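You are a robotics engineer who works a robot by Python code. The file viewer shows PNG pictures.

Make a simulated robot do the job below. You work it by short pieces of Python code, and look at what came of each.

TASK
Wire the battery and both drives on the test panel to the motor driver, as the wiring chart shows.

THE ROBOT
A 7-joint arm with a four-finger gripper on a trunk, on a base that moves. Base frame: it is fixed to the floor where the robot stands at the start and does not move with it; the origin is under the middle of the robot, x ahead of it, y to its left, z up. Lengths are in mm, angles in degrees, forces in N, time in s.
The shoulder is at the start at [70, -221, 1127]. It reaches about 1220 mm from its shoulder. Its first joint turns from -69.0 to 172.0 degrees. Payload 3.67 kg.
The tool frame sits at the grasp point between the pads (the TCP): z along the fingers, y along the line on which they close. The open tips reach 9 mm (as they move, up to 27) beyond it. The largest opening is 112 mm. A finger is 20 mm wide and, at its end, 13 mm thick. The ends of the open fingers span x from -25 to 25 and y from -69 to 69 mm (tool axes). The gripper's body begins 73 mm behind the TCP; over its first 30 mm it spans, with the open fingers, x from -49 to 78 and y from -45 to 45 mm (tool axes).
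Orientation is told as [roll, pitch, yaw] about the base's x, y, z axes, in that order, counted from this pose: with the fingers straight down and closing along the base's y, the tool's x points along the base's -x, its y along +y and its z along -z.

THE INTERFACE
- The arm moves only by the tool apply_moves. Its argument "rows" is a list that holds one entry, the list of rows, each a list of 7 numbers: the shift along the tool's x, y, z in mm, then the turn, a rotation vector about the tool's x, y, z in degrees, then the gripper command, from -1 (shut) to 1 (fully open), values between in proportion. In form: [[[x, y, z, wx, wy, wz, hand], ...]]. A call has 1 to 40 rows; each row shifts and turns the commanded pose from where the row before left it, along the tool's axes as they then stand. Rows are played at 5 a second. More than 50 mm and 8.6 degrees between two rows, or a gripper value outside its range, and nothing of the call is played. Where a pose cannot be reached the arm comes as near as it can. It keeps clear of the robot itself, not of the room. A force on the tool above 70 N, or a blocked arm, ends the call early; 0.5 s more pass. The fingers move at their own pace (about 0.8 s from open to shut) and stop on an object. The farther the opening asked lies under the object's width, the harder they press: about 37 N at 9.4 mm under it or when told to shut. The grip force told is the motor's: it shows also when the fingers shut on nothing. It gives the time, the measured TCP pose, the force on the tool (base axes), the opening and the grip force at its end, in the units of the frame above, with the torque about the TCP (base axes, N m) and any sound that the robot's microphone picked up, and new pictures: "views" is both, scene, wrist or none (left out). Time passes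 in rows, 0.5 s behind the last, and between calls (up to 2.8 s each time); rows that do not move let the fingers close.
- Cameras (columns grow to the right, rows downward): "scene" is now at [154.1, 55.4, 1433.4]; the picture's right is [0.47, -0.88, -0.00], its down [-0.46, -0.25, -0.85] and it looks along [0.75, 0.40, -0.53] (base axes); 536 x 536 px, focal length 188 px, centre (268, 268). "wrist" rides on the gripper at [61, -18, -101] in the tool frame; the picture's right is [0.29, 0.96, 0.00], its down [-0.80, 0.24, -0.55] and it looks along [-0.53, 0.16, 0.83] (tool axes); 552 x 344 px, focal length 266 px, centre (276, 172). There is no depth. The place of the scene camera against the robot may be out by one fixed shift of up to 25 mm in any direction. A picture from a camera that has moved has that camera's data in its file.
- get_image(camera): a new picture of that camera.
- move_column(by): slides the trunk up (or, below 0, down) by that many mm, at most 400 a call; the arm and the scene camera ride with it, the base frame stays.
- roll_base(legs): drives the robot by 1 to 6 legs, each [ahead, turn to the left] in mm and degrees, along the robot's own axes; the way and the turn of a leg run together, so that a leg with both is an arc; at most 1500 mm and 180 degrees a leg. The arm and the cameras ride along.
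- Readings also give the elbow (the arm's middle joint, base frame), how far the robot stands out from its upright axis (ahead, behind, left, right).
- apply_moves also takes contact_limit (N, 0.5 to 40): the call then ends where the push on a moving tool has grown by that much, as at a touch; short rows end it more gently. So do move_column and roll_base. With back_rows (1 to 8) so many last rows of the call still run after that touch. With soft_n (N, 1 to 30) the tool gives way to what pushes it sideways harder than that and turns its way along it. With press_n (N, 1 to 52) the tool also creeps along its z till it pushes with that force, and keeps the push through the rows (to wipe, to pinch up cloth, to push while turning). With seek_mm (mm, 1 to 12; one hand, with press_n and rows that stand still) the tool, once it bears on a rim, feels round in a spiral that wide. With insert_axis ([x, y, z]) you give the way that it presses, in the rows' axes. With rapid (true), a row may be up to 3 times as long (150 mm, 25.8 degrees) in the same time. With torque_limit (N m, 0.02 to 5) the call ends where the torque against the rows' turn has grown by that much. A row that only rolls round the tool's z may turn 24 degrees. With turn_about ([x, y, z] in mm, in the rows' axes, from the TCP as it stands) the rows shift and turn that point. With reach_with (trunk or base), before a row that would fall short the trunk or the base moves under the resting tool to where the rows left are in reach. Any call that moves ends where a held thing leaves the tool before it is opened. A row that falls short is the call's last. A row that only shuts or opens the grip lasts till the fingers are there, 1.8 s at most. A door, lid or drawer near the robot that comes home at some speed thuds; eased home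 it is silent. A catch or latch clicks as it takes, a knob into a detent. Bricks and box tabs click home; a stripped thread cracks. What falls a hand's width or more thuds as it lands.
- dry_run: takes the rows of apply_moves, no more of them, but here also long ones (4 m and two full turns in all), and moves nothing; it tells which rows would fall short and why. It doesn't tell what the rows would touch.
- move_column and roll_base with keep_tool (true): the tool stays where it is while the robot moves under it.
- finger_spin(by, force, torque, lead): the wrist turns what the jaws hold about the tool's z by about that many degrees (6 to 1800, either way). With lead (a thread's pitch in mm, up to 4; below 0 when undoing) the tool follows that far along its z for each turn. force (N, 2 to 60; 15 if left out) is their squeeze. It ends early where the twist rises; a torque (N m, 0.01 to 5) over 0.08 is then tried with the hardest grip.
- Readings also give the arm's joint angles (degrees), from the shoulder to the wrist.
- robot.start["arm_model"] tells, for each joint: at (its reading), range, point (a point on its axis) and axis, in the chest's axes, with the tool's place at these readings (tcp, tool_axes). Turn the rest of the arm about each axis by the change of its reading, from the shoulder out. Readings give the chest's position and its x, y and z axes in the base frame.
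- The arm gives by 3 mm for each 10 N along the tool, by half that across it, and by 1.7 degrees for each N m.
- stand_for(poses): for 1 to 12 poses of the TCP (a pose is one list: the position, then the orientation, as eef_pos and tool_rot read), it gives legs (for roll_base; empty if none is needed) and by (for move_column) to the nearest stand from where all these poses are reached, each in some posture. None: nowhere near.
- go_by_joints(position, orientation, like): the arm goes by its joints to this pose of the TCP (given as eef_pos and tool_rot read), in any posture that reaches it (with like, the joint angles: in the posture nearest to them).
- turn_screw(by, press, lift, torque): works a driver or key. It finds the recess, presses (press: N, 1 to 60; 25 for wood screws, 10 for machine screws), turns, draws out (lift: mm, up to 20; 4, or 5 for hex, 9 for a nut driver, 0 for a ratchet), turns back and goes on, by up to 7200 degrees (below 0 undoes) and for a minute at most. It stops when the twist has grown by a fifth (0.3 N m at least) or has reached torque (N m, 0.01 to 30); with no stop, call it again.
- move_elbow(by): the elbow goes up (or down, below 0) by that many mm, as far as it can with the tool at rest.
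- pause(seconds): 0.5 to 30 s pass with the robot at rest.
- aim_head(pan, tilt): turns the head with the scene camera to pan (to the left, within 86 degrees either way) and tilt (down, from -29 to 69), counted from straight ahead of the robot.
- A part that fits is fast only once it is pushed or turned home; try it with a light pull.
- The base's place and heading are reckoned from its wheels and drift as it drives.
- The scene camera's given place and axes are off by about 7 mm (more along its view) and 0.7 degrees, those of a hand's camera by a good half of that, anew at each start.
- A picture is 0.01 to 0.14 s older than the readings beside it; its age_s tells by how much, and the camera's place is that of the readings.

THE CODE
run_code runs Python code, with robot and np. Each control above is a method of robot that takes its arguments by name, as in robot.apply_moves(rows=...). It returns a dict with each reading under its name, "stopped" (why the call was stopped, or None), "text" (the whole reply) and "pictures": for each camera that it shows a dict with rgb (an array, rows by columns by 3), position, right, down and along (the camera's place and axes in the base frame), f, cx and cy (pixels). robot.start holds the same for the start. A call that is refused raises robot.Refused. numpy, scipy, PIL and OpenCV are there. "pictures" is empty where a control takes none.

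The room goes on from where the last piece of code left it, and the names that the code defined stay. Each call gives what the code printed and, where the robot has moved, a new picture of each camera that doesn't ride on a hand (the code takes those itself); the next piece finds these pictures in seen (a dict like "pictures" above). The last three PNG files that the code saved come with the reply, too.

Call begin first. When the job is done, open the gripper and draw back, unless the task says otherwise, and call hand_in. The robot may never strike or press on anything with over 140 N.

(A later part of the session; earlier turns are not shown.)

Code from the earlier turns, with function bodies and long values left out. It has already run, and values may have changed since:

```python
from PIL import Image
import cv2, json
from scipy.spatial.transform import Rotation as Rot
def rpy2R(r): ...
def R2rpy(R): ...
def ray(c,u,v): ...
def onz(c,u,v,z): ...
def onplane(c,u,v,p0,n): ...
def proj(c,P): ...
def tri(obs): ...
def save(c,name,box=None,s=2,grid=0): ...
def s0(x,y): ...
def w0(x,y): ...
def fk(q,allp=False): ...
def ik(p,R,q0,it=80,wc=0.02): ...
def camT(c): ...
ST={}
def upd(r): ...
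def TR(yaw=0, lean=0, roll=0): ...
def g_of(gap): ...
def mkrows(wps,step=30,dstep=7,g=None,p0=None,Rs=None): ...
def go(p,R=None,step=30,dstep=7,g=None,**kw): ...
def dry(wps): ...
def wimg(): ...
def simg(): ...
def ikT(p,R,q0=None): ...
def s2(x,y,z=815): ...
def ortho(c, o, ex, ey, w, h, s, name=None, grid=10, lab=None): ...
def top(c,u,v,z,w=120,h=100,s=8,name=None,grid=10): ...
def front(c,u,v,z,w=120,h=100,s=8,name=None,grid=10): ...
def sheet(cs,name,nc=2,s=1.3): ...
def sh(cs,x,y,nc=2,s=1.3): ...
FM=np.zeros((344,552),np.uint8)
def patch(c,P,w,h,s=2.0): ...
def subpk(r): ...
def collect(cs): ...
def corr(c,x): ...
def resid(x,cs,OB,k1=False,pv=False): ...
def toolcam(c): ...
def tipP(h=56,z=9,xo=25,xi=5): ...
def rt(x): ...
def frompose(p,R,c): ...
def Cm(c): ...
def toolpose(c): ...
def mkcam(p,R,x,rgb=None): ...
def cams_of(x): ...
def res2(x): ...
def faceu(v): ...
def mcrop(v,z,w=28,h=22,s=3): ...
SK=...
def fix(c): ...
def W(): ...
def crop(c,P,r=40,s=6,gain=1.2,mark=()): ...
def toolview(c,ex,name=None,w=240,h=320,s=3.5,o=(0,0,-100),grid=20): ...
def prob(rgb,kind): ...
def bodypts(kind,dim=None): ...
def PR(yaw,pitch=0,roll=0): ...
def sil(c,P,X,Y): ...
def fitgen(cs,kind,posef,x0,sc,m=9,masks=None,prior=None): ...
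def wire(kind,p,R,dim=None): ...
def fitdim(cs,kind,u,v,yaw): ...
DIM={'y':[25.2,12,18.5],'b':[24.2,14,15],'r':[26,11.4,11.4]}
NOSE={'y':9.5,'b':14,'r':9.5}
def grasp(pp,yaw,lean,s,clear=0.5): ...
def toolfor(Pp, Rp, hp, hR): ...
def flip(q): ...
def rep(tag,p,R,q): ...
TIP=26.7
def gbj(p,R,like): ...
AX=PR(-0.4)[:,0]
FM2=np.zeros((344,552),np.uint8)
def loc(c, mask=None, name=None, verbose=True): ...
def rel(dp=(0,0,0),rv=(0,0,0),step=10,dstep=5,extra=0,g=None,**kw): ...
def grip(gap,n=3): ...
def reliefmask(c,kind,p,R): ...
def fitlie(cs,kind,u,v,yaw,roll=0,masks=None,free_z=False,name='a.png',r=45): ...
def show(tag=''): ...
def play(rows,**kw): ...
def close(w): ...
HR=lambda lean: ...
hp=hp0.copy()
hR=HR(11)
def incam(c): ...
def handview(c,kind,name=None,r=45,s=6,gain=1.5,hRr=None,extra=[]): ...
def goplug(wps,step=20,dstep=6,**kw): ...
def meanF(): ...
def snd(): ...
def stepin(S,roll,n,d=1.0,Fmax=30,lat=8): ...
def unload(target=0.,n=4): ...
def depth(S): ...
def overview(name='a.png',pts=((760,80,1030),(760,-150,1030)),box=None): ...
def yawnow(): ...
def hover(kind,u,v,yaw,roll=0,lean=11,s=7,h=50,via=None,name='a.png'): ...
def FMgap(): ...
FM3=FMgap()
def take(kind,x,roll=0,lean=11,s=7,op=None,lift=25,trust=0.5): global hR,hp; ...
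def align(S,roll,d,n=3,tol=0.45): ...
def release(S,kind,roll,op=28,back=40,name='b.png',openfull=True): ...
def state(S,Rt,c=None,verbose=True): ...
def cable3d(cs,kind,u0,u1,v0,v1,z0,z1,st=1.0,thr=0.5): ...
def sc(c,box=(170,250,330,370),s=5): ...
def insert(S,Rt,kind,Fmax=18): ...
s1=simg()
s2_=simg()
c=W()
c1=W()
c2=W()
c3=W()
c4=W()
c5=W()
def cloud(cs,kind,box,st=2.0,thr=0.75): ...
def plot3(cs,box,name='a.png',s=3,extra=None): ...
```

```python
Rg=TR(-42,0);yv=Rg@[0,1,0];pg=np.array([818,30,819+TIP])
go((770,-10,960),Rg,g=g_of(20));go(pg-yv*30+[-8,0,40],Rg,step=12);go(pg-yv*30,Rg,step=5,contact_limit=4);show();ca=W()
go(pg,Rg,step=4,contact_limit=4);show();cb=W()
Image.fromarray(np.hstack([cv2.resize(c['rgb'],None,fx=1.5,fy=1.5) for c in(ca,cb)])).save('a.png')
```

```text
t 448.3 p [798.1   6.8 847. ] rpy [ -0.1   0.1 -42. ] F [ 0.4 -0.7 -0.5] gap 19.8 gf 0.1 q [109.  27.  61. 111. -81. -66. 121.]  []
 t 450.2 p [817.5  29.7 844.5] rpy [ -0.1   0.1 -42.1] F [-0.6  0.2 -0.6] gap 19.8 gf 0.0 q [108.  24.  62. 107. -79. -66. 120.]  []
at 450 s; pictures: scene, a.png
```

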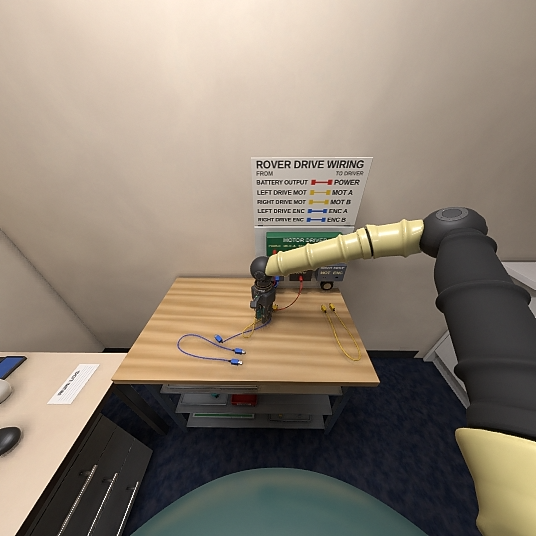

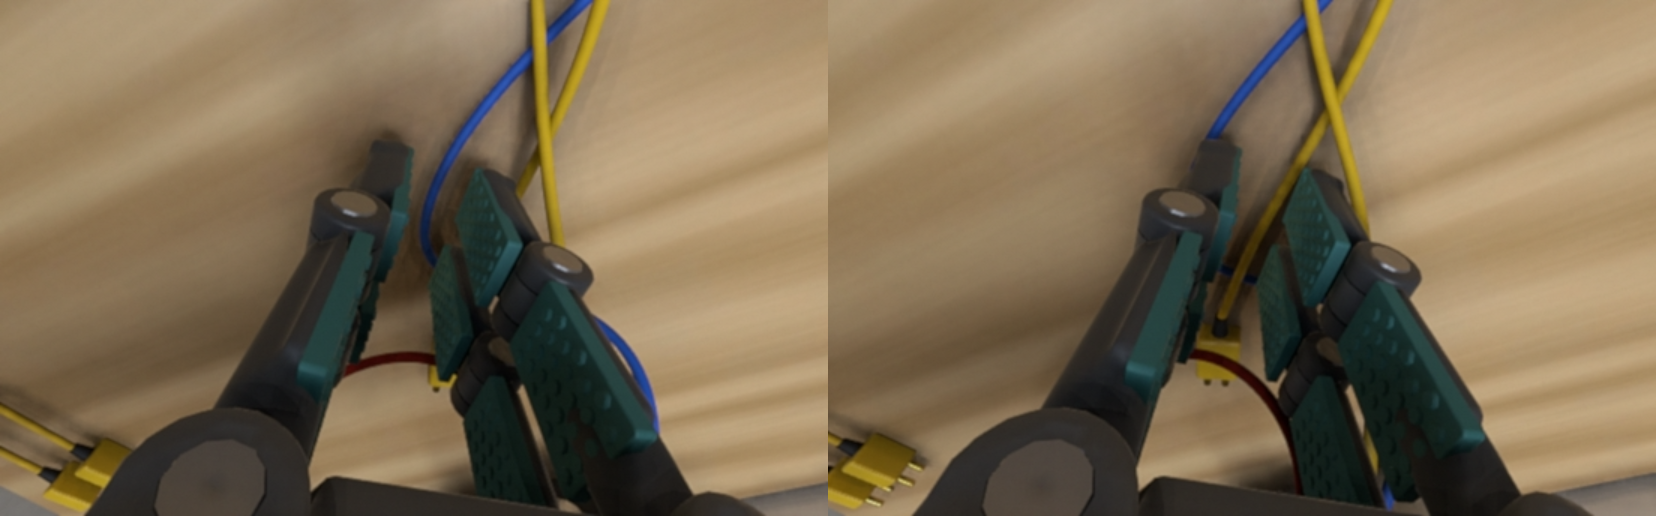

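```python
rel((0,0,-12.5),step=3,contact_limit=3);show();close(4);show();ca=W()
rel((0,0,12),step=4);go((755,10,ST['p'][2]+3),TR(-35,0),step=6,contact_limit=4);show();cb=W()
if not ST['r']['stopped']:
    go((700,-40,ST['p'][2]),TR(-25,0),step=6,contact_limit=4);show()
cc_=W();sheet([ca,cb,cc_],'a.png',nc=3,s=1);save(simg(),'b.png',box=(180,230,380,390),s=5)
```

```text
t 451.8 p [818.   30.6 832.9] rpy [ -0.1   0.1 -42.1] F [ 1.2 -0.2  0.1] gap 19.8 gf 0.0 q [107.  24.  61. 107. -80. -65. 120.]  []
 t 453.6 p [817.5  31.9 831.2] rpy [ -0.1   0.1 -42. ] F [ 0.2  0.7 -0.3] gap 0.0 gf 28.0 q [107.  24.  61. 107. -80. -65. 120.]  ['mean force: [-0.01, 0.07, 0.12]']
 t 457.8 p [755.   10.3 846.3] rpy [  0.2  -0.1 -34.8] F [-0.2 -0.6  0. ] gap 0.0 gf 29.3 q [109.  27.  61. 117. -83. -65. 119.]  []
 t 461.2 p [700.2 -39.8 845.4] rpy [  0.2  -0.3 -24.9] F [-0.4 -0.6  0.2] gap 0.0 gf 28.6 q [111.  34.  59. 126. -87. -65. 113.]  []
at 461 s; pictures: scene, a.png, b.png
```

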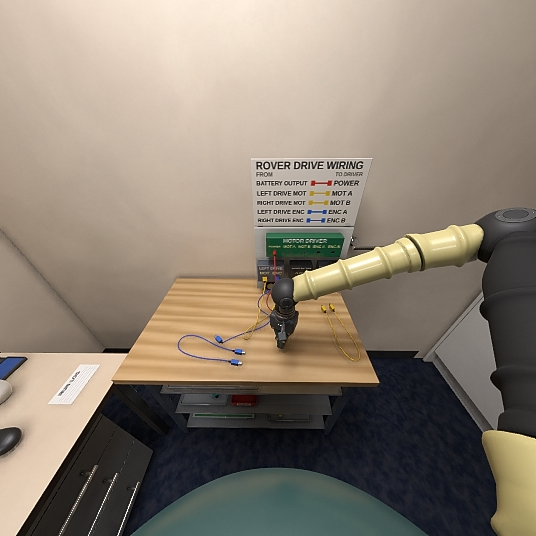

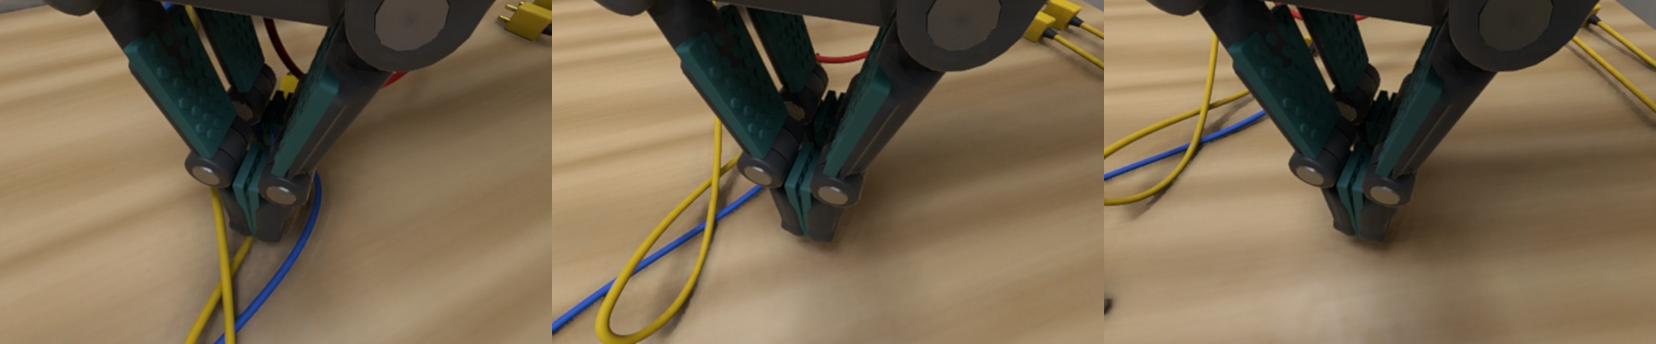

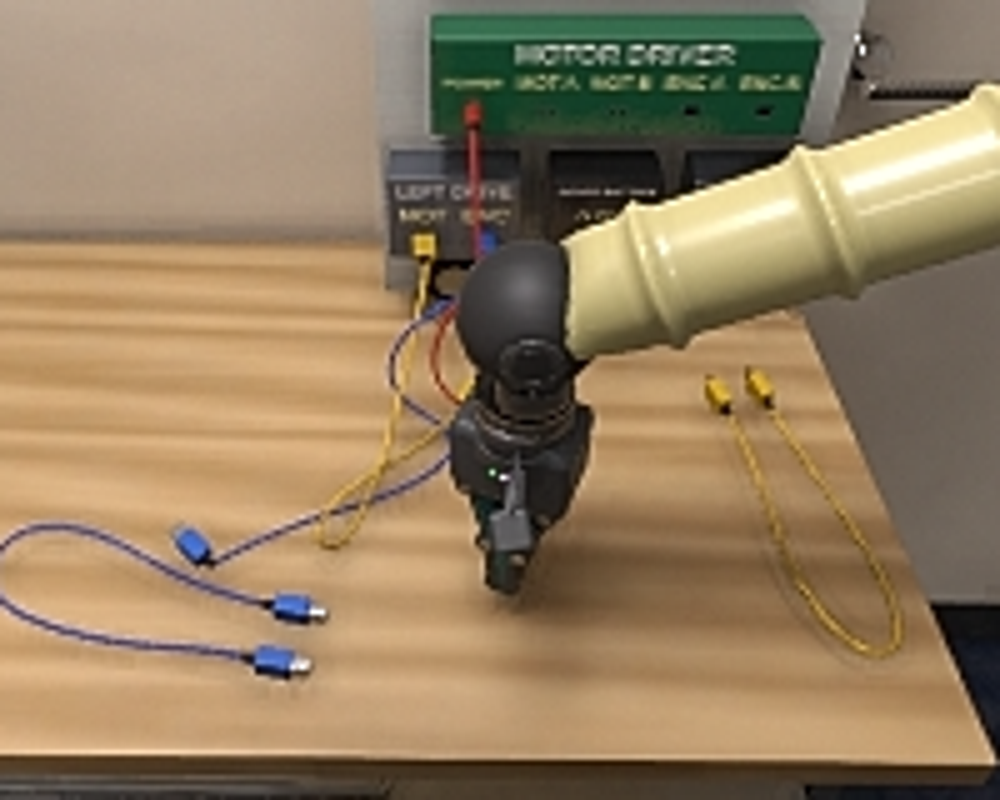

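```python
go((760,-10,900),TR(-42,10),g=1);ca=W()
Image.fromarray(top(ca,830,20,803,w=160,h=140,s=6)).save('b.png')
Rg=TR(-42,10);yv=Rg@[0,1,0];pg=np.array([806,42,819])-Rg@[25,0,TIP]
grip(22,4);go(pg-yv*32+[-8,0,30],Rg,step=12);go(pg-yv*32,Rg,step=5,contact_limit=4);show()
go(pg,Rg,step=4,contact_limit=4);show();cb=W();save(cb,'a.png',s=2)
```

```text
t 466.7 p [799.7   4.4 847.3] rpy [ -0.2 -10.  -41.8] F [-0.4  1.2  0.8] gap 21.6 gf 0.1 q [111.  23.  58. 113. -88. -68. 128.]  []
 t 469.0 p [822.   29.1 850.9] rpy [  0.3 -10.1 -42.2] F [-0.4  0.5 -0.4] gap 21.6 gf 0.1 q [111.  20.  59. 109. -87. -68. 127.]  []
at 469 s; pictures: scene, b.png, a.png
```

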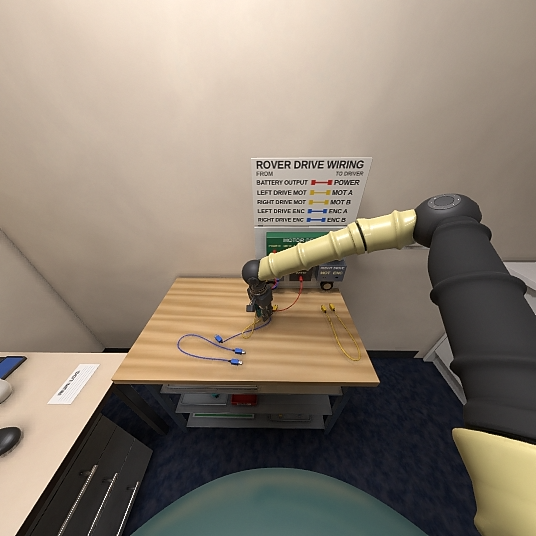

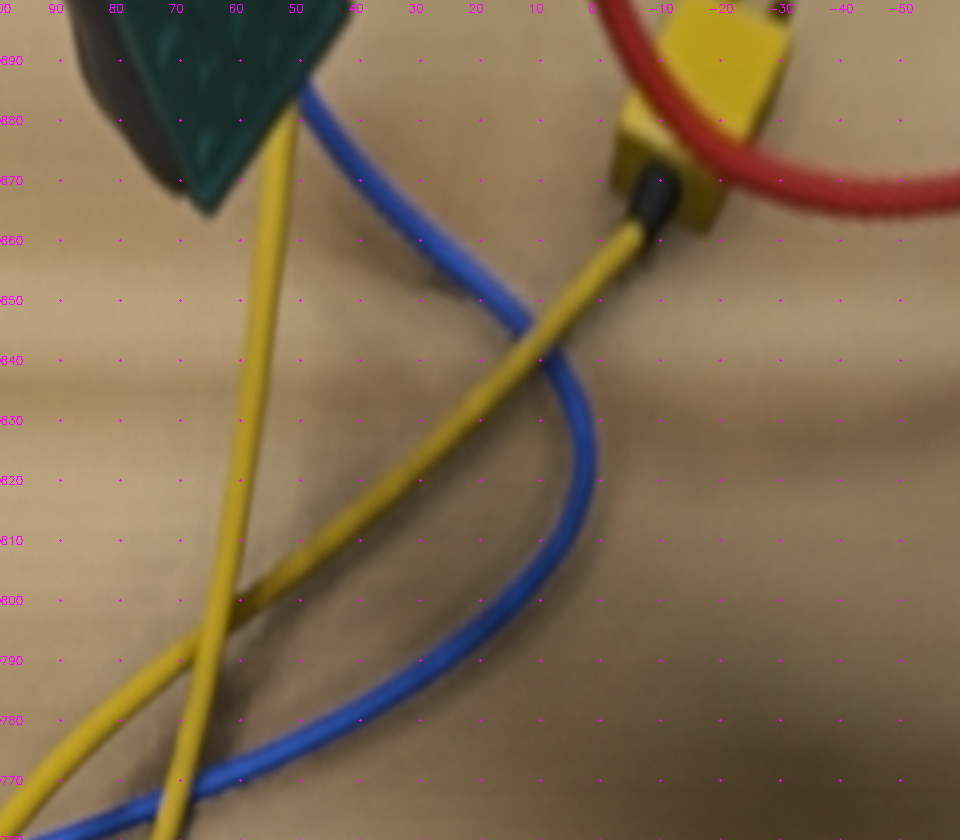

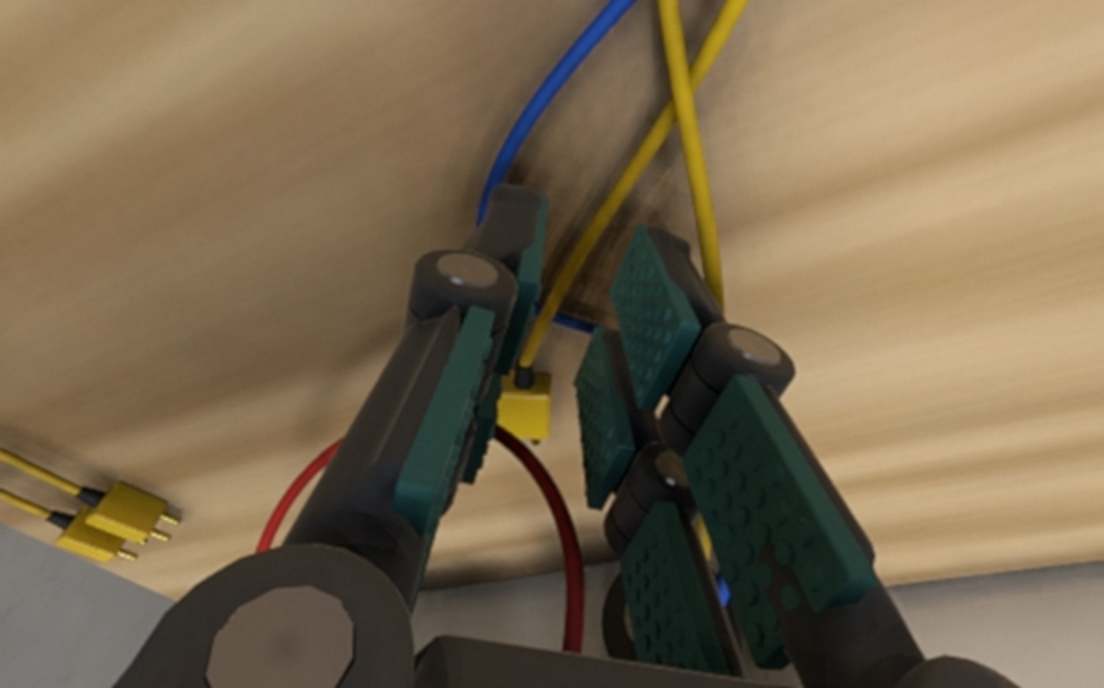

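```python
rel((0,0,-13),step=3,contact_limit=3);rel((0,0,-9),step=1,contact_limit=2.5);show();ca=W();print(ca['tp']+ca['tR']@[25,0,TIP]);close(4);show();cb=W()
if ST['gap']>1.0: rel((0,0,12),step=4);show()
cc_=W();sheet([ca,cb,cc_],'a.png',nc=3,s=1)
```

```text
t 472.5 p [821.1  29.4 832.9] rpy [  0.3 -10.  -42.2] F [ 0.1 -0.4  0.1] gap 21.6 gf 0.1 q [109.  20.  59. 109. -88. -68. 128.] stopped in row 8: the force on the tool changed by as much as was aske []
[805.802  42.565 801.779]
 t 474.5 p [821.6  29.6 833.2] rpy [  0.3 -10.  -42.2] F [-0.6  0.8  0.3] gap 2.7 gf 36.9 q [109.  20.  59. 109. -88. -67. 128.]  ['mean force: [0.08, -0.17, 0.18]']
 t 475.4 p [820.8  29.7 844.9] rpy [  0.3 -10.  -42.2] F [-0.6 -0.5 -0.1] gap 2.7 gf 36.7 q [110.  20.  59. 109. -87. -68. 127.]  []
at 475 s; pictures: scene, a.png
```

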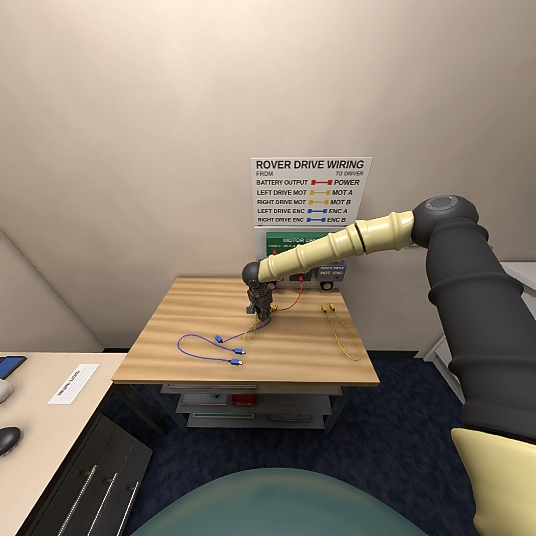

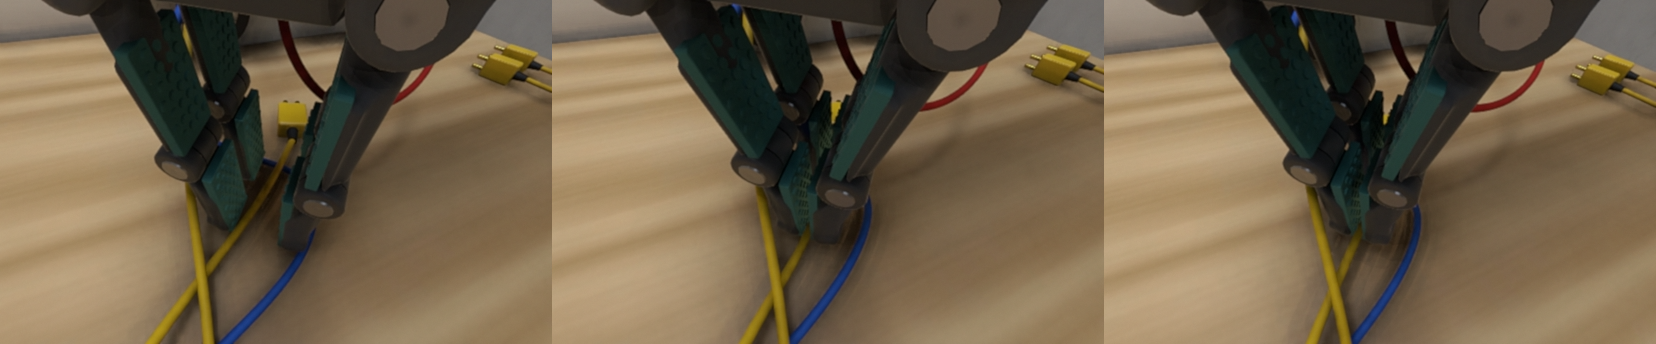

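```python
go((762,10,ST['p'][2]+6),TR(-36,10),step=6,contact_limit=4);show();cb=W()
if not ST['r']['stopped']:
    go((705,-35,ST['p'][2]),TR(-25,10),step=6,contact_limit=4);show()
cc_=W();rel((0,0,-13),step=4,contact_limit=3);grip(24,4);rel((0,0,60),step=10);go((730,-60,920),TR(-20,5),g=1);c=W();show()
sheet([cb,cc_,c],'a.png',nc=3,s=1);Image.fromarray(top(c,770,-40,806,w=220,h=200,s=4,grid=20)).save('b.png')
```

```text
t 478.4 p [762.    9.4 850.6] rpy [  0.1  -9.9 -35.9] F [ 0.2 -0.4 -1.3] gap 2.7 gf 37.6 q [113.  23.  58. 118. -90. -67. 127.]  []
 t 481.8 p [704.7 -34.8 850.9] rpy [  0.1 -10.2 -24.8] F [ 0.9  0.1 -0.6] gap 2.7 gf 37.1 q [115.  29.  56. 129. -95. -66. 122.]  []
 t 486.8 p [732.  -59.1 919.4] rpy [ -0.2  -4.9 -20.1] F [-1.4 -0.6  0.1] gap 111.7 gf 0.1 q [119.  35.  60. 125. -82. -68. 104.]  []
at 487 s; pictures: scene, a.png, b.png
```

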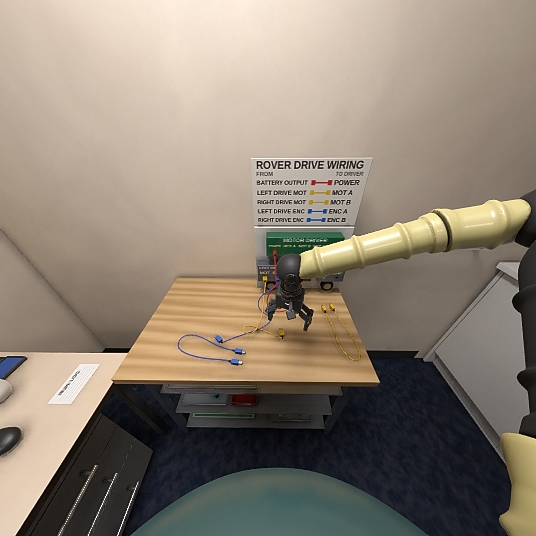

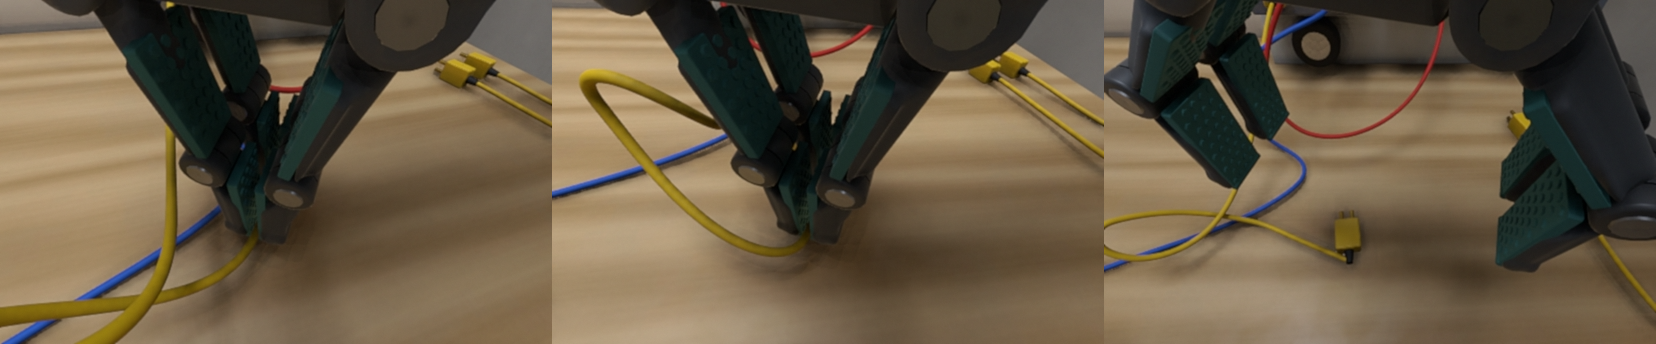

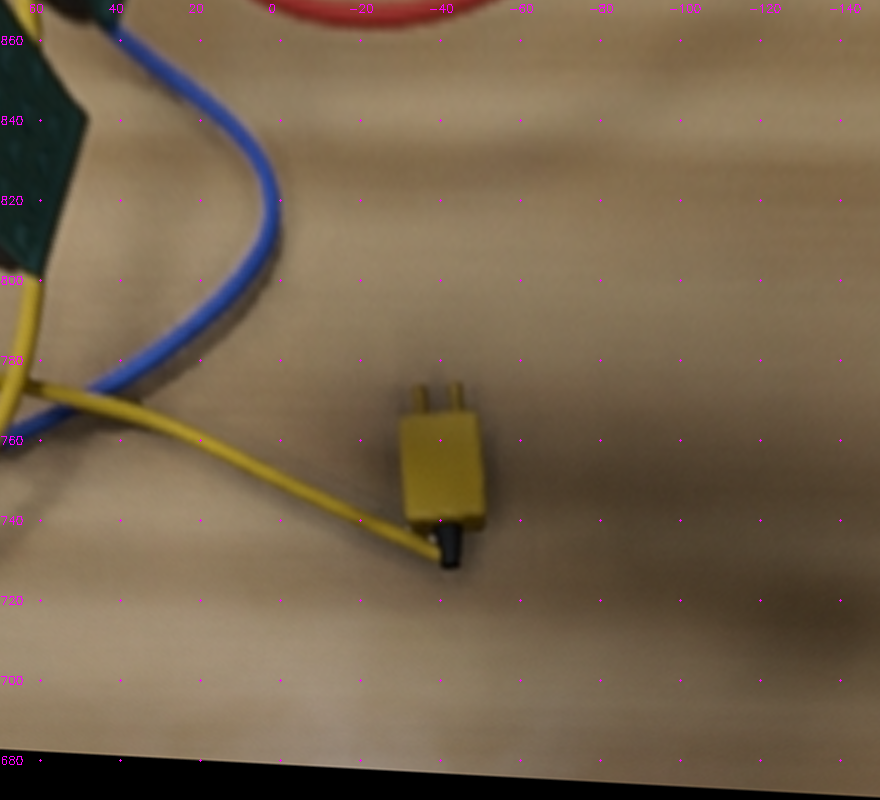

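```python
def take(kind,x,roll=0,lean=11,s=7,op=None,lift=25,trust=0.5,pre=0):
    global hp,hR
    w=DIM[kind][1] if roll==0 else DIM[kind][2];h=DIM[kind][2] if roll==0 else DIM[kind][1]
    grip(op or w+14,4);pg,Rg=grasp(x[:2],x[3],lean,s-pre)
    go(pg+[0,0,10],Rg,step=10);c=W()
    x2=fitlie([c],kind,x[0],x[1],x[3],roll,masks=[FM3],name=None)
    if np.linalg.norm(x2[:2]-x[:2])>4 or abs(x2[3]-x[3])>6:
        print('fit disagrees');crop_=crop(c,x[:3],r=60,mark=wire(kind,x2[:3],PR(x2[3],0,roll)));Image.fromarray(crop_).save('a.png');return False
    yaw=x[3]*(1-trust)+x2[3]*trust;a=PR(yaw)[:,0];pg,Rg=grasp(x2[:2],yaw,lean,s-pre);d=pg-c['tp'];rv=Rot.from_matrix(Rg@c['tR'].T).as_rotvec(degrees=True)
    if pre: rel((d[0],d[1],d[2]+1.5),rv,step=3,contact_limit=4);rel(-a*pre,step=2)
    else: rel((d[0],d[1],d[2]+4),rv,step=4)
    r=rel((0,0,-8),step=0.8,contact_limit=2.5);c1=W();zc=min((c1['tp']+c1['tR']@[sx,0,TIP])[2] for sx in(25,-25));print('touch',bool(r['stopped']),round(zc,2))
    rel((0,0,0.5));c1=W()
    x3=fitlie([c1],kind,x2[0],x2[1],yaw,roll,masks=[FM3],name=None)
    s_act=(x3[:3]-(c1['tp']+c1['tR']@[-25,0,TIP]))@a+0.5
    Rl=TR(0,lean);cf=Rl@[-25,0,TIP];zl=min((Rl@[sx,0,TIP])[2] for sx in(25,-25))
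    hp=Rl.T@np.array([cf[0]+s_act,-0.4,zl-0.3+h/2]);hR=Rl.T@PR(0,0,roll);print('setback',round(s_act,1),'hp',hp)
    close(w+1);show('closed');c2=W();rel((0,0,lift),step=6);c3=W();show('lifted')
    sheet([handview(cc,kind,r=50,s=5) for cc in(c1,c2,c3)],'a.png',nc=3,s=1);return True
pg,Rg=grasp((764,-40),4,4,0);go(pg+[0,0,45],Rg);c=W();x=fitlie([c],'y',764,-40,4,roll=90,name='b.png')
take('y',x,roll=90,lean=4,s=5.5,op=27,pre=6)
```

```text
fit y [763.4  -40.61 806.8    5.14] 11.1
fit y [760.83 -40.72 806.8    3.99] 13.0
touch True 802.32
fit y [754.43 -54.07 806.8  -34.  ] 17.5
setback -1.6 hp [-23.558  -0.4    24.382]
closed t 496.6 p [728.7 -41.5 831.2] rpy [ 0.2 -4.1  4.6] F [ 0.1 -0.2  0.3] gap 19.8 gf 36.8 q [111.  33.  57. 124. -91. -62.  84.]  ['mean force: [0.0, -0.09, 0.47]']
lifted t 498.0 p [728.2 -43.8 855. ] rpy [ 0.2 -4.1  4.6] F [-0.3  0.2  0. ] gap 19.8 gf 37.2 q [113.  34.  58. 125. -89. -63.  83.]  []
at 498 s; pictures: scene, b.png, a.png
```

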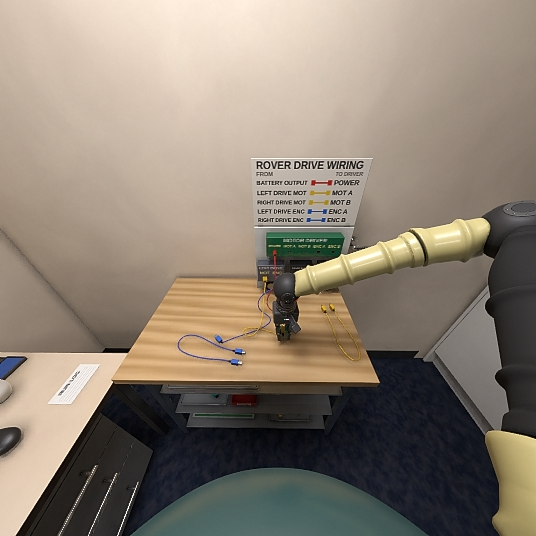

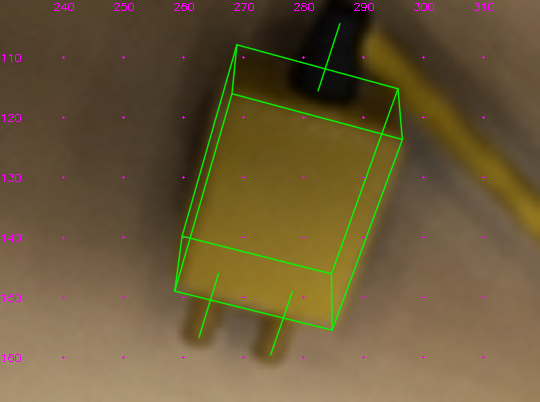

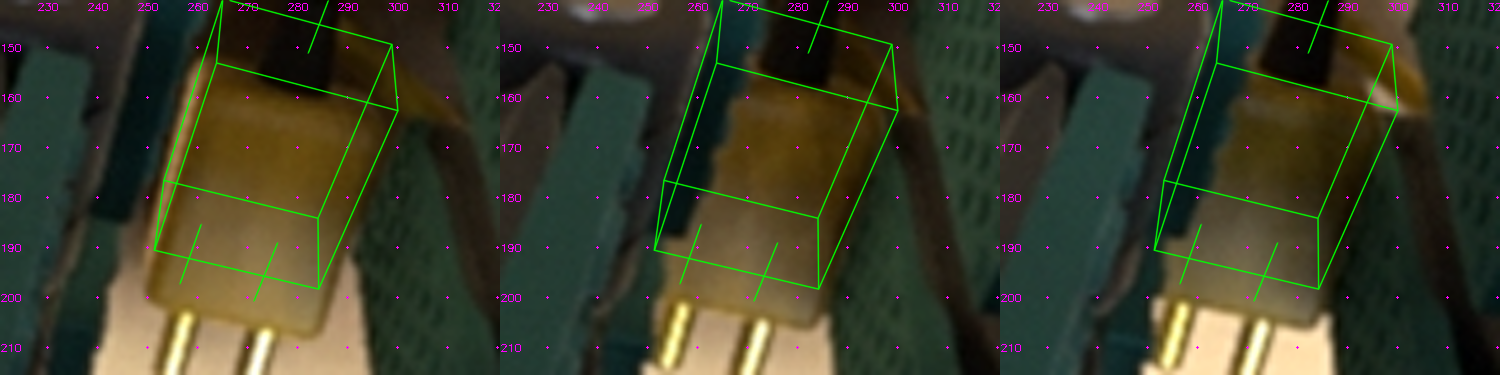

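```python
rel((0,0,15));J=ST['p']+ST['R']@[4,0,25];wps=[]
for k,y in enumerate(np.linspace(4,-75,5)[1:]): wps.append((J+[2.5*(k+1),-3*(k+1),0]-TR(y,4)@[4,0,25],TR(y,4)))
print(ikT(*wps[-1]))
play(mkrows(wps,step=15,dstep=7));show();c=W();save(c,'a.png',s=2)
```

```text
(array([137.561,   8.761,  27.799, 122.354, -56.503, -34.882, 143.151]), np.float64(5.115907697472721e-13), np.float64(4.280528332195194e-14))
 t 501.7 p [736.9 -57.5 871. ] rpy [ -0.4  -3.9 -74.8] F [-1.1  0.9  0.3] gap 20.6 gf 37.2 q [116.  32.  56. 122. -82. -66. 158.]  []
at 502 s; pictures: scene, a.png
```

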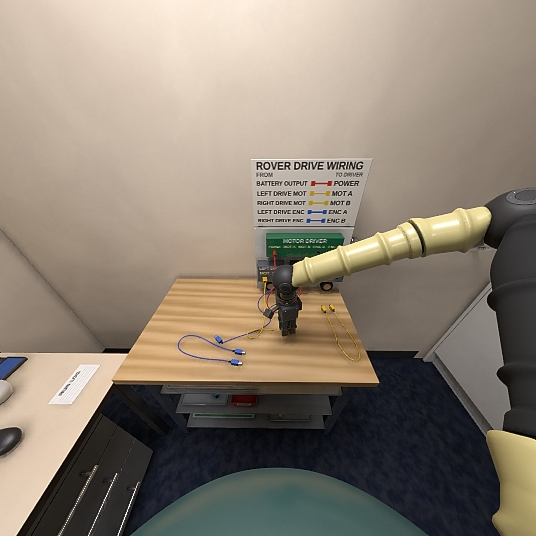

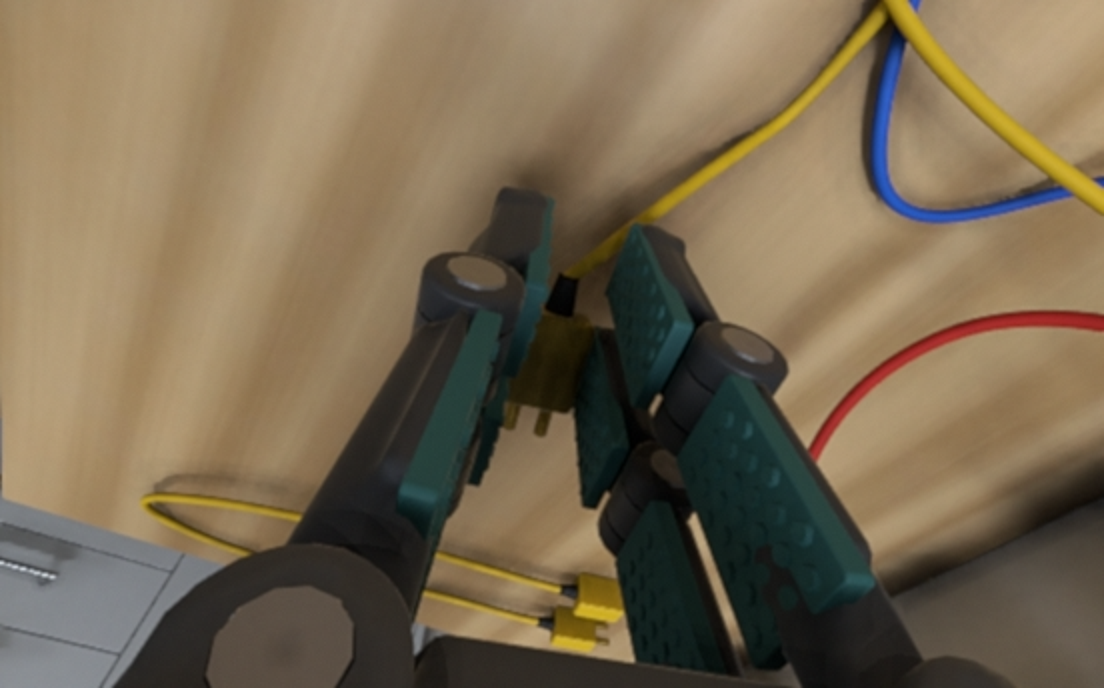

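```python
go((776,-66,868),TR(-80,4),step=8);c0=W();go((776,-66,836),TR(-80,4),step=6,contact_limit=3);rel((0,0,-8),step=1,contact_limit=2.5);show();c1=W();print(c1['tp']+c1['tR']@[25,0,TIP])
Pf=ST['p']+ST['R']@[-30,0,25];grip(34,4);rel((0,0,40),step=8,g=g_of(40));c=W();sheet([c0,c1,c],'b.png',nc=3,s=1)
x=fitlie([c],'y',*Pf[:2],-80,roll=90,masks=[FM3])
```

```text
t 507.0 p [775.2 -66.  831. ] rpy [  0.1  -4.1 -80.1] F [-0.6  0.8  1.2] gap 20.6 gf 37.3 q [113.  31.  54. 117. -84. -64. 159.] stopped in row 8: the force on the tool changed by as much as was aske []
[770.815 -43.584 802.08 ]
fit y [778.34 -97.41 806.8  -89.74] 5.6
at 510 s; pictures: scene, b.png, a.png
```

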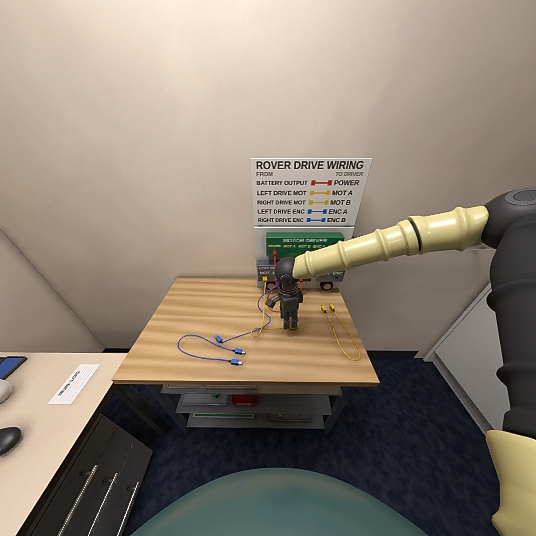

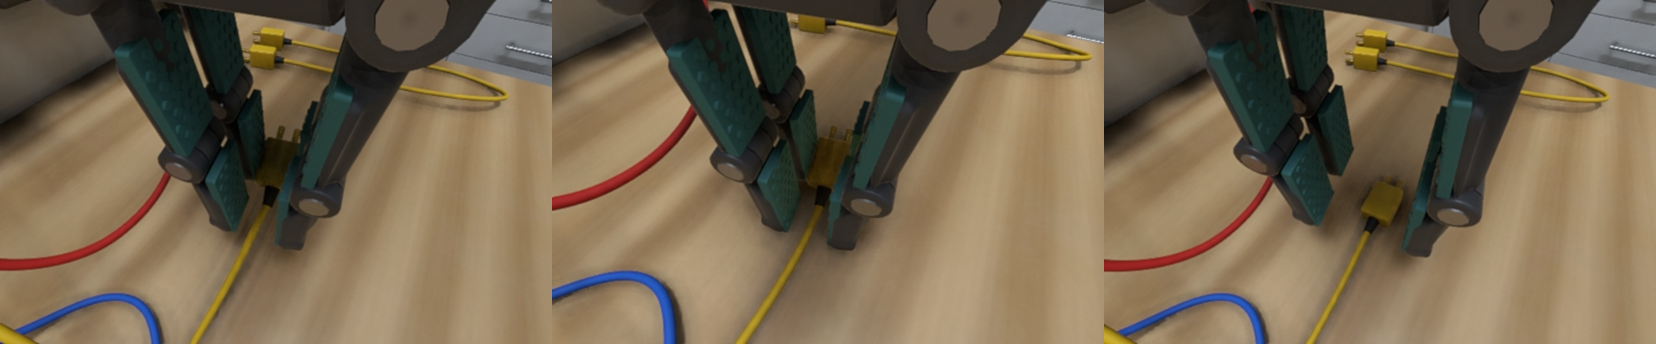

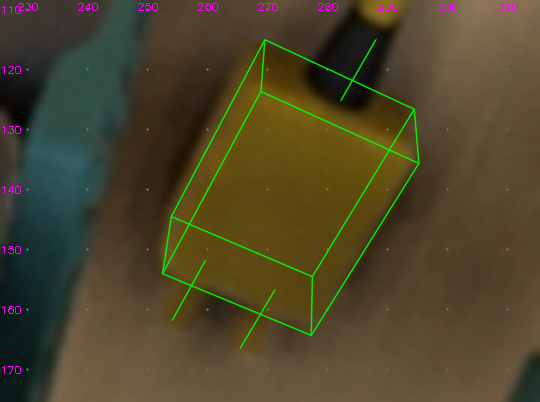

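```python
x[3]=-87.5
take('y',x,roll=90,lean=4,s=7,trust=0.)
```

```text
fit y [777.24 -95.84 806.8  -88.89] 9.5
touch True 800.42
fit y [777.64 -96.42 806.8  -89.31] 11.3
setback 8.7 hp [-33.807  -0.4    25.098]
closed t 517.5 p [777.7 -61.7 830.1] rpy [ -0.1  -4.3 -87.8] F [-0.2  0.4  1.2] gap 20.3 gf 36.5 q [113.  30.  53. 116. -82. -64. 166.]  ['mean force: [-0.06, 0.01, 0.33]']
lifted t 518.9 p [775.6 -60.8 854.9] rpy [  0.   -4.3 -87.8] F [-0.3 -0.6 -0.7] gap 20.3 gf 36.9 q [115.  30.  54. 116. -80. -65. 166.]  []
at 519 s; pictures: scene, a.png
```

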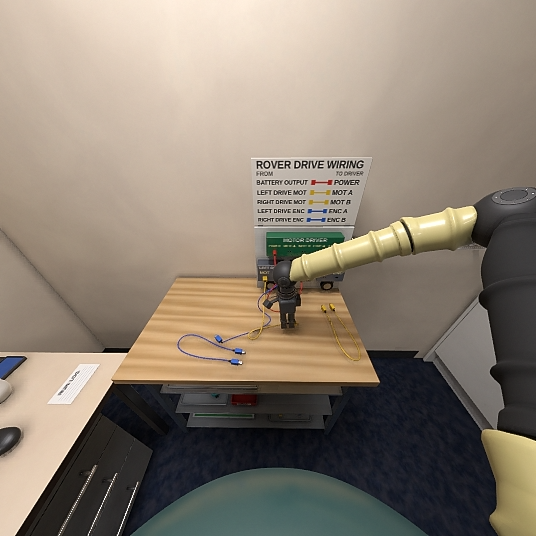

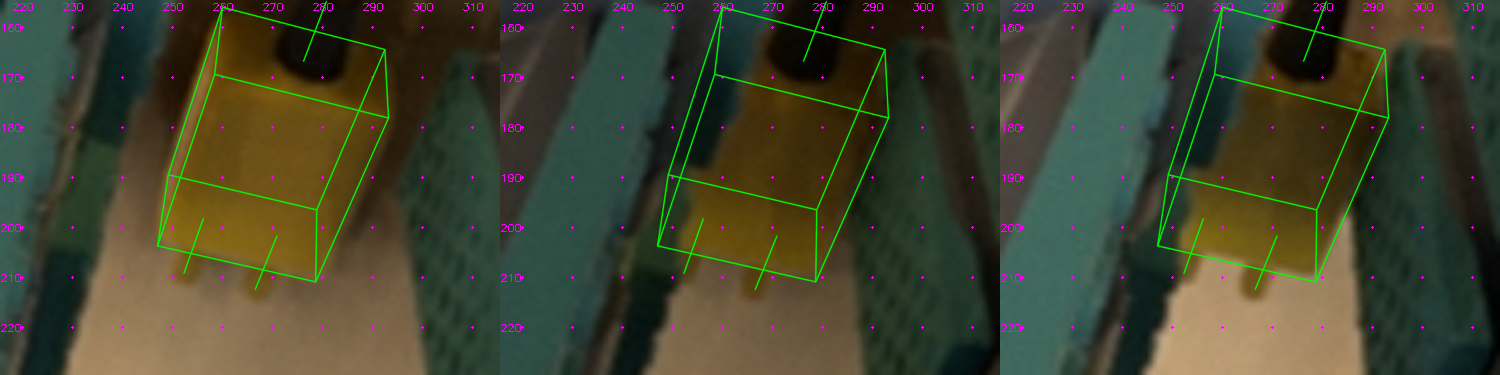

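```python
FM2=np.maximum(FM2,FM3)
S=SK['MA'];RB=PR(-0.4,0,90)
goplug([((790,-100,880),PR(-45,0,90)),((800,-85,960),PR(0,0,90)),((820,-78,1050),RB),((900,-76,1044),RB)],step=12,contact_limit=6);show()
if not ST['r']['stopped']:
    goplug([(S-AX*24,RB)],step=12);e,cc=align(S,RB,13)
    handview(cc,'y','a.png',r=45,s=8)
save(simg(),'b.png',box=(150,200,390,400),s=5)
```

```text
t 531.5 p [ 866.3  -76.1 1064.9] rpy [ 0.3 -3.8 -0.3] F [-0.   0.2  0.5] gap 20.3 gf 36.4 q [122.  35.  67. 104. -69. -79.  64.]  []
loc n 440 face shift [0.07 0.01] sd [0.16 0.22] corr [ 0.49  0.1  -0.24 -0.04  0.04 -0.09]
plug front rel socket [-24.29   0.03   0.19] turn needed [ 0.25  0.14 -0.13]
loc n 405 face shift [-0.37 -1.29] sd [0.27 0.28] corr [-0.29 -0.07 -0.85 -0.04  0.   -0.04]
plug front rel socket [-13.36  -0.41   0.54] turn needed [ 0.24  0.19 -0.17]
loc n 445 face shift [-0.7   0.46] sd [0.15 0.21] corr [ 0.01 -0.63  0.37 -0.04 -0.04 -0.03]
plug front rel socket [-13.03   0.59   0.84] turn needed [ 0.27  0.23 -0.16]
loc n 433 face shift [0.11 0.56] sd [0.38 0.42] corr [-0.59  0.6   1.53 -0.02 -0.02 -0.05]
plug front rel socket [-12.87   0.35   0.22] turn needed [ 0.27  0.24 -0.16]
at 535 s; pictures: scene, a.png, b.png
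```

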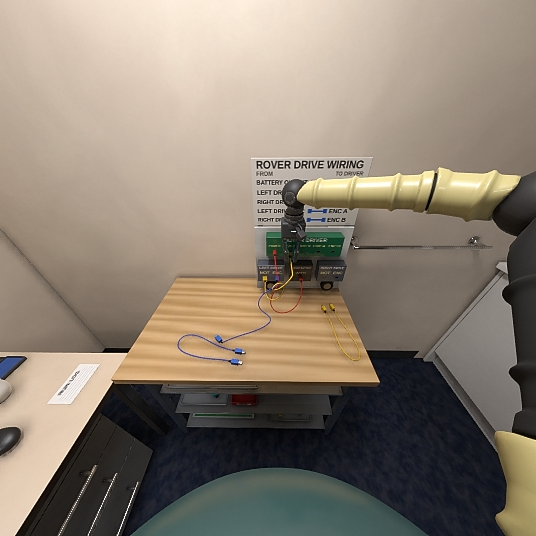

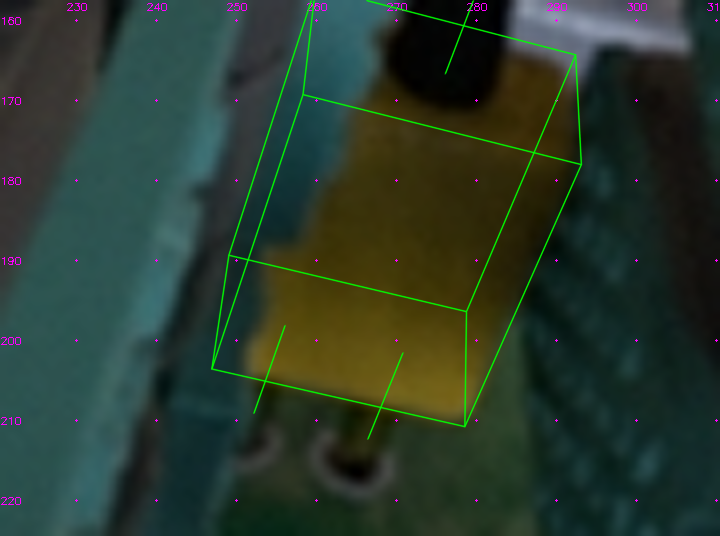

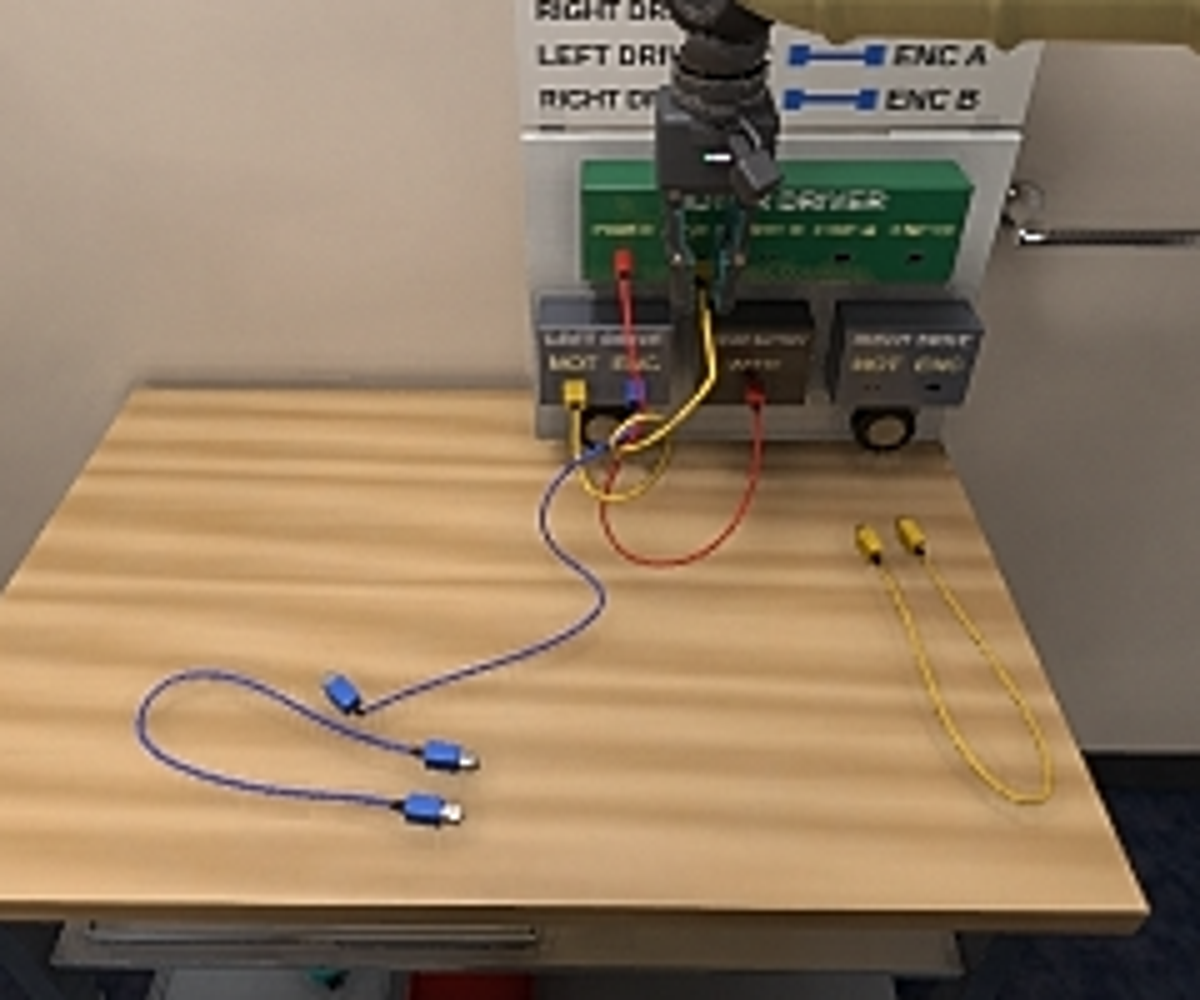

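```python
def insert(S,Rt,kind,Fmax=18):
    rel(AX*(NOSE[kind]+2.5),step=0.8,contact_limit=4);show('push');e,rv,cc=state(S,Rt);ok=True
    if e[0]<-NOSE[kind]+1.5:
        cc=stepin(S,0,5,d=0.9,Fmax=6,lat=4);e=PR(-0.4).T@(cc['tp']+cc['tR']@hp-S);ok=e[0]>-NOSE[kind]+1.2
    if ok: cc=stepin(S,0,16,d=1.3,Fmax=Fmax,lat=7)
    handview(cc,kind,'a.png',r=45,s=8)
insert(S,RB,'y')
```

```text
push t 536.6 p [ 925.   -75.9 1066.6] rpy [-0.2 -4.3 -0.2] F [ 0.5 -0.1  1.3] gap 20.3 gf 36.7 q [119.  32.  68.  96. -70. -80.  58.] stopped in row 4: the force on the tool changed by as much as was aske []
loc n 447 face shift [0.69 0.47] sd [0.18 0.21] corr [-0.11  0.83  0.53 -0.04 -0.02 -0.02]
plug front rel socket [-10.96   0.19   0.26] turn needed [ 0.27  0.33 -0.15]
0 e [-10.82  -0.12   0.27] F [0.1 0.4 0.6] M [ 0.01 -0.02  0.04] 20.3 [] None
1 e [-10.13  -0.37   0.32] F [-1.7  0.6  0.8] M [-0.02 -0.01 -0.02] 20.3 [] None
2 e [-9.56  0.1   0.32] F [-2.1 -0.8  0.7] M [-0.03  0.07 -0.01] 20.3 [] None
3 e [-9.17  0.05  0.32] F [-2.9  0.4  0.2] M [0.04 0.02 0.  ] 20.3 [] None
4 e [-8.27  0.41  0.31] F [-4.4 -0.6  1.6] M [-0.05 -0.01 -0.03] 20.3 [] None
0 e [-7.42  0.36  0.33] F [-4.  -0.   0.9] M [ 0.01  0.1  -0.01] 20.3 [] None
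1 e [-6.63  0.37  0.33] F [-6.9 -0.2  1.9] M [-0.03  0.04 -0.02] 20.3 [] None
2 e [-5.97  0.4   0.34] F [-9.3 -0.1  1.7] M [-0.02  0.11 -0.04] 20.3 [] None
3 e [-5.33  0.47  0.39] F [-11.5  -0.4   1.6] M [-0.01  0.2  -0.07] 20.3 [] None
4 e [-2.73  0.47  0.42] F [-8.9  0.   1.3] M [-0.    0.13  0.  ] 20.3 ['heard: snap'] None
5 e [-2.07  0.46  0.43] F [-8.9  0.   2.1] M [ 0.02  0.15 -0.02] 20.3 [] None
6 e [-1.18  0.42  0.37] F [-9.7 -0.7  1.6] M [-0.03  0.17 -0.03] 20.3 [] None
7 e [-1.14  0.44  0.41] F [-13.3  -0.2   1.5] M [ 0.01  0.21 -0.01] 20.3 [] None
8 e [-1.11  0.45  0.46] F [-18.8  -0.5   1.4] M [-0.03  0.38 -0.07] 20.3 [] None
at 546 s; pictures: scene, a.png
```

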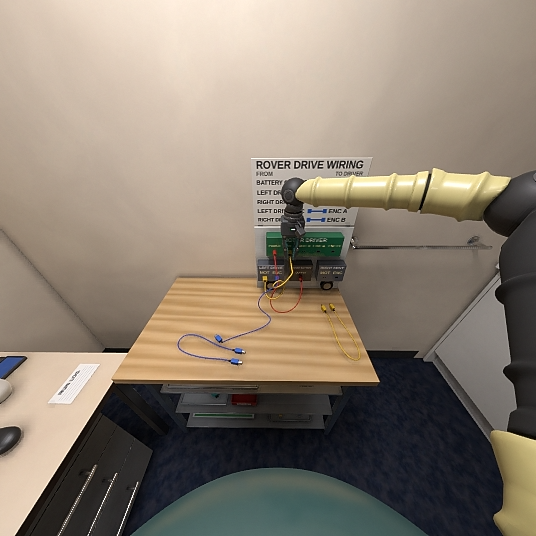

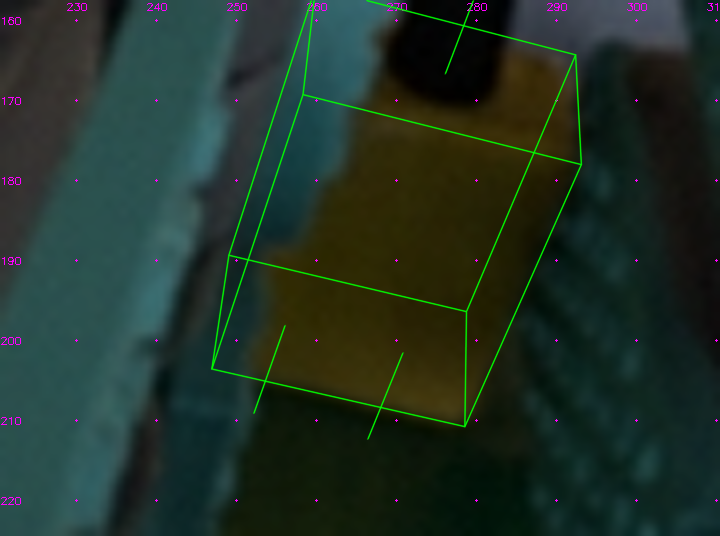

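```python
release(S,'y',90,op=34)
go((860,-150,1120),TR(0,5));go((830,-235,1000),TR(8,11))
c=hover('y',888,-232,8);Image.fromarray(top(c,870,-250,810,w=140,h=110,s=6)).save('c.png')
x=fitlie([c],'y',888,-232,8)
```

```text
pull [3.1 1.7 2.8] moved [-0.   -0.01 -0.02] []
off t 558.5 p [ 932.5  -75.2 1106.8] rpy [-0.1 -4.4 -0.1] F [ 0.6  0.5 -0.8] gap 34.3 gf 0.1 q [121.  31.  69.  93. -68. -83.  57.]  []
loc n 801 face shift [ 0.33 -0.61] sd [0.79 0.64] corr [-0.78  0.47  0.67 -0.04  0.03 -0.08]
hover t 563.6 p [ 853.2 -239.1  882.7] rpy [ -0.2 -11.3   7.9] F [-0.4 -0.2 -0.6] gap 111.4 gf 0.0 q [114.  53.  58. 116. -92. -66.  53.]  []
fit y [ 883.63 -230.76  810.05   13.72] 5.0
at 564 s; pictures: scene, b.png, c.png, a.png
```

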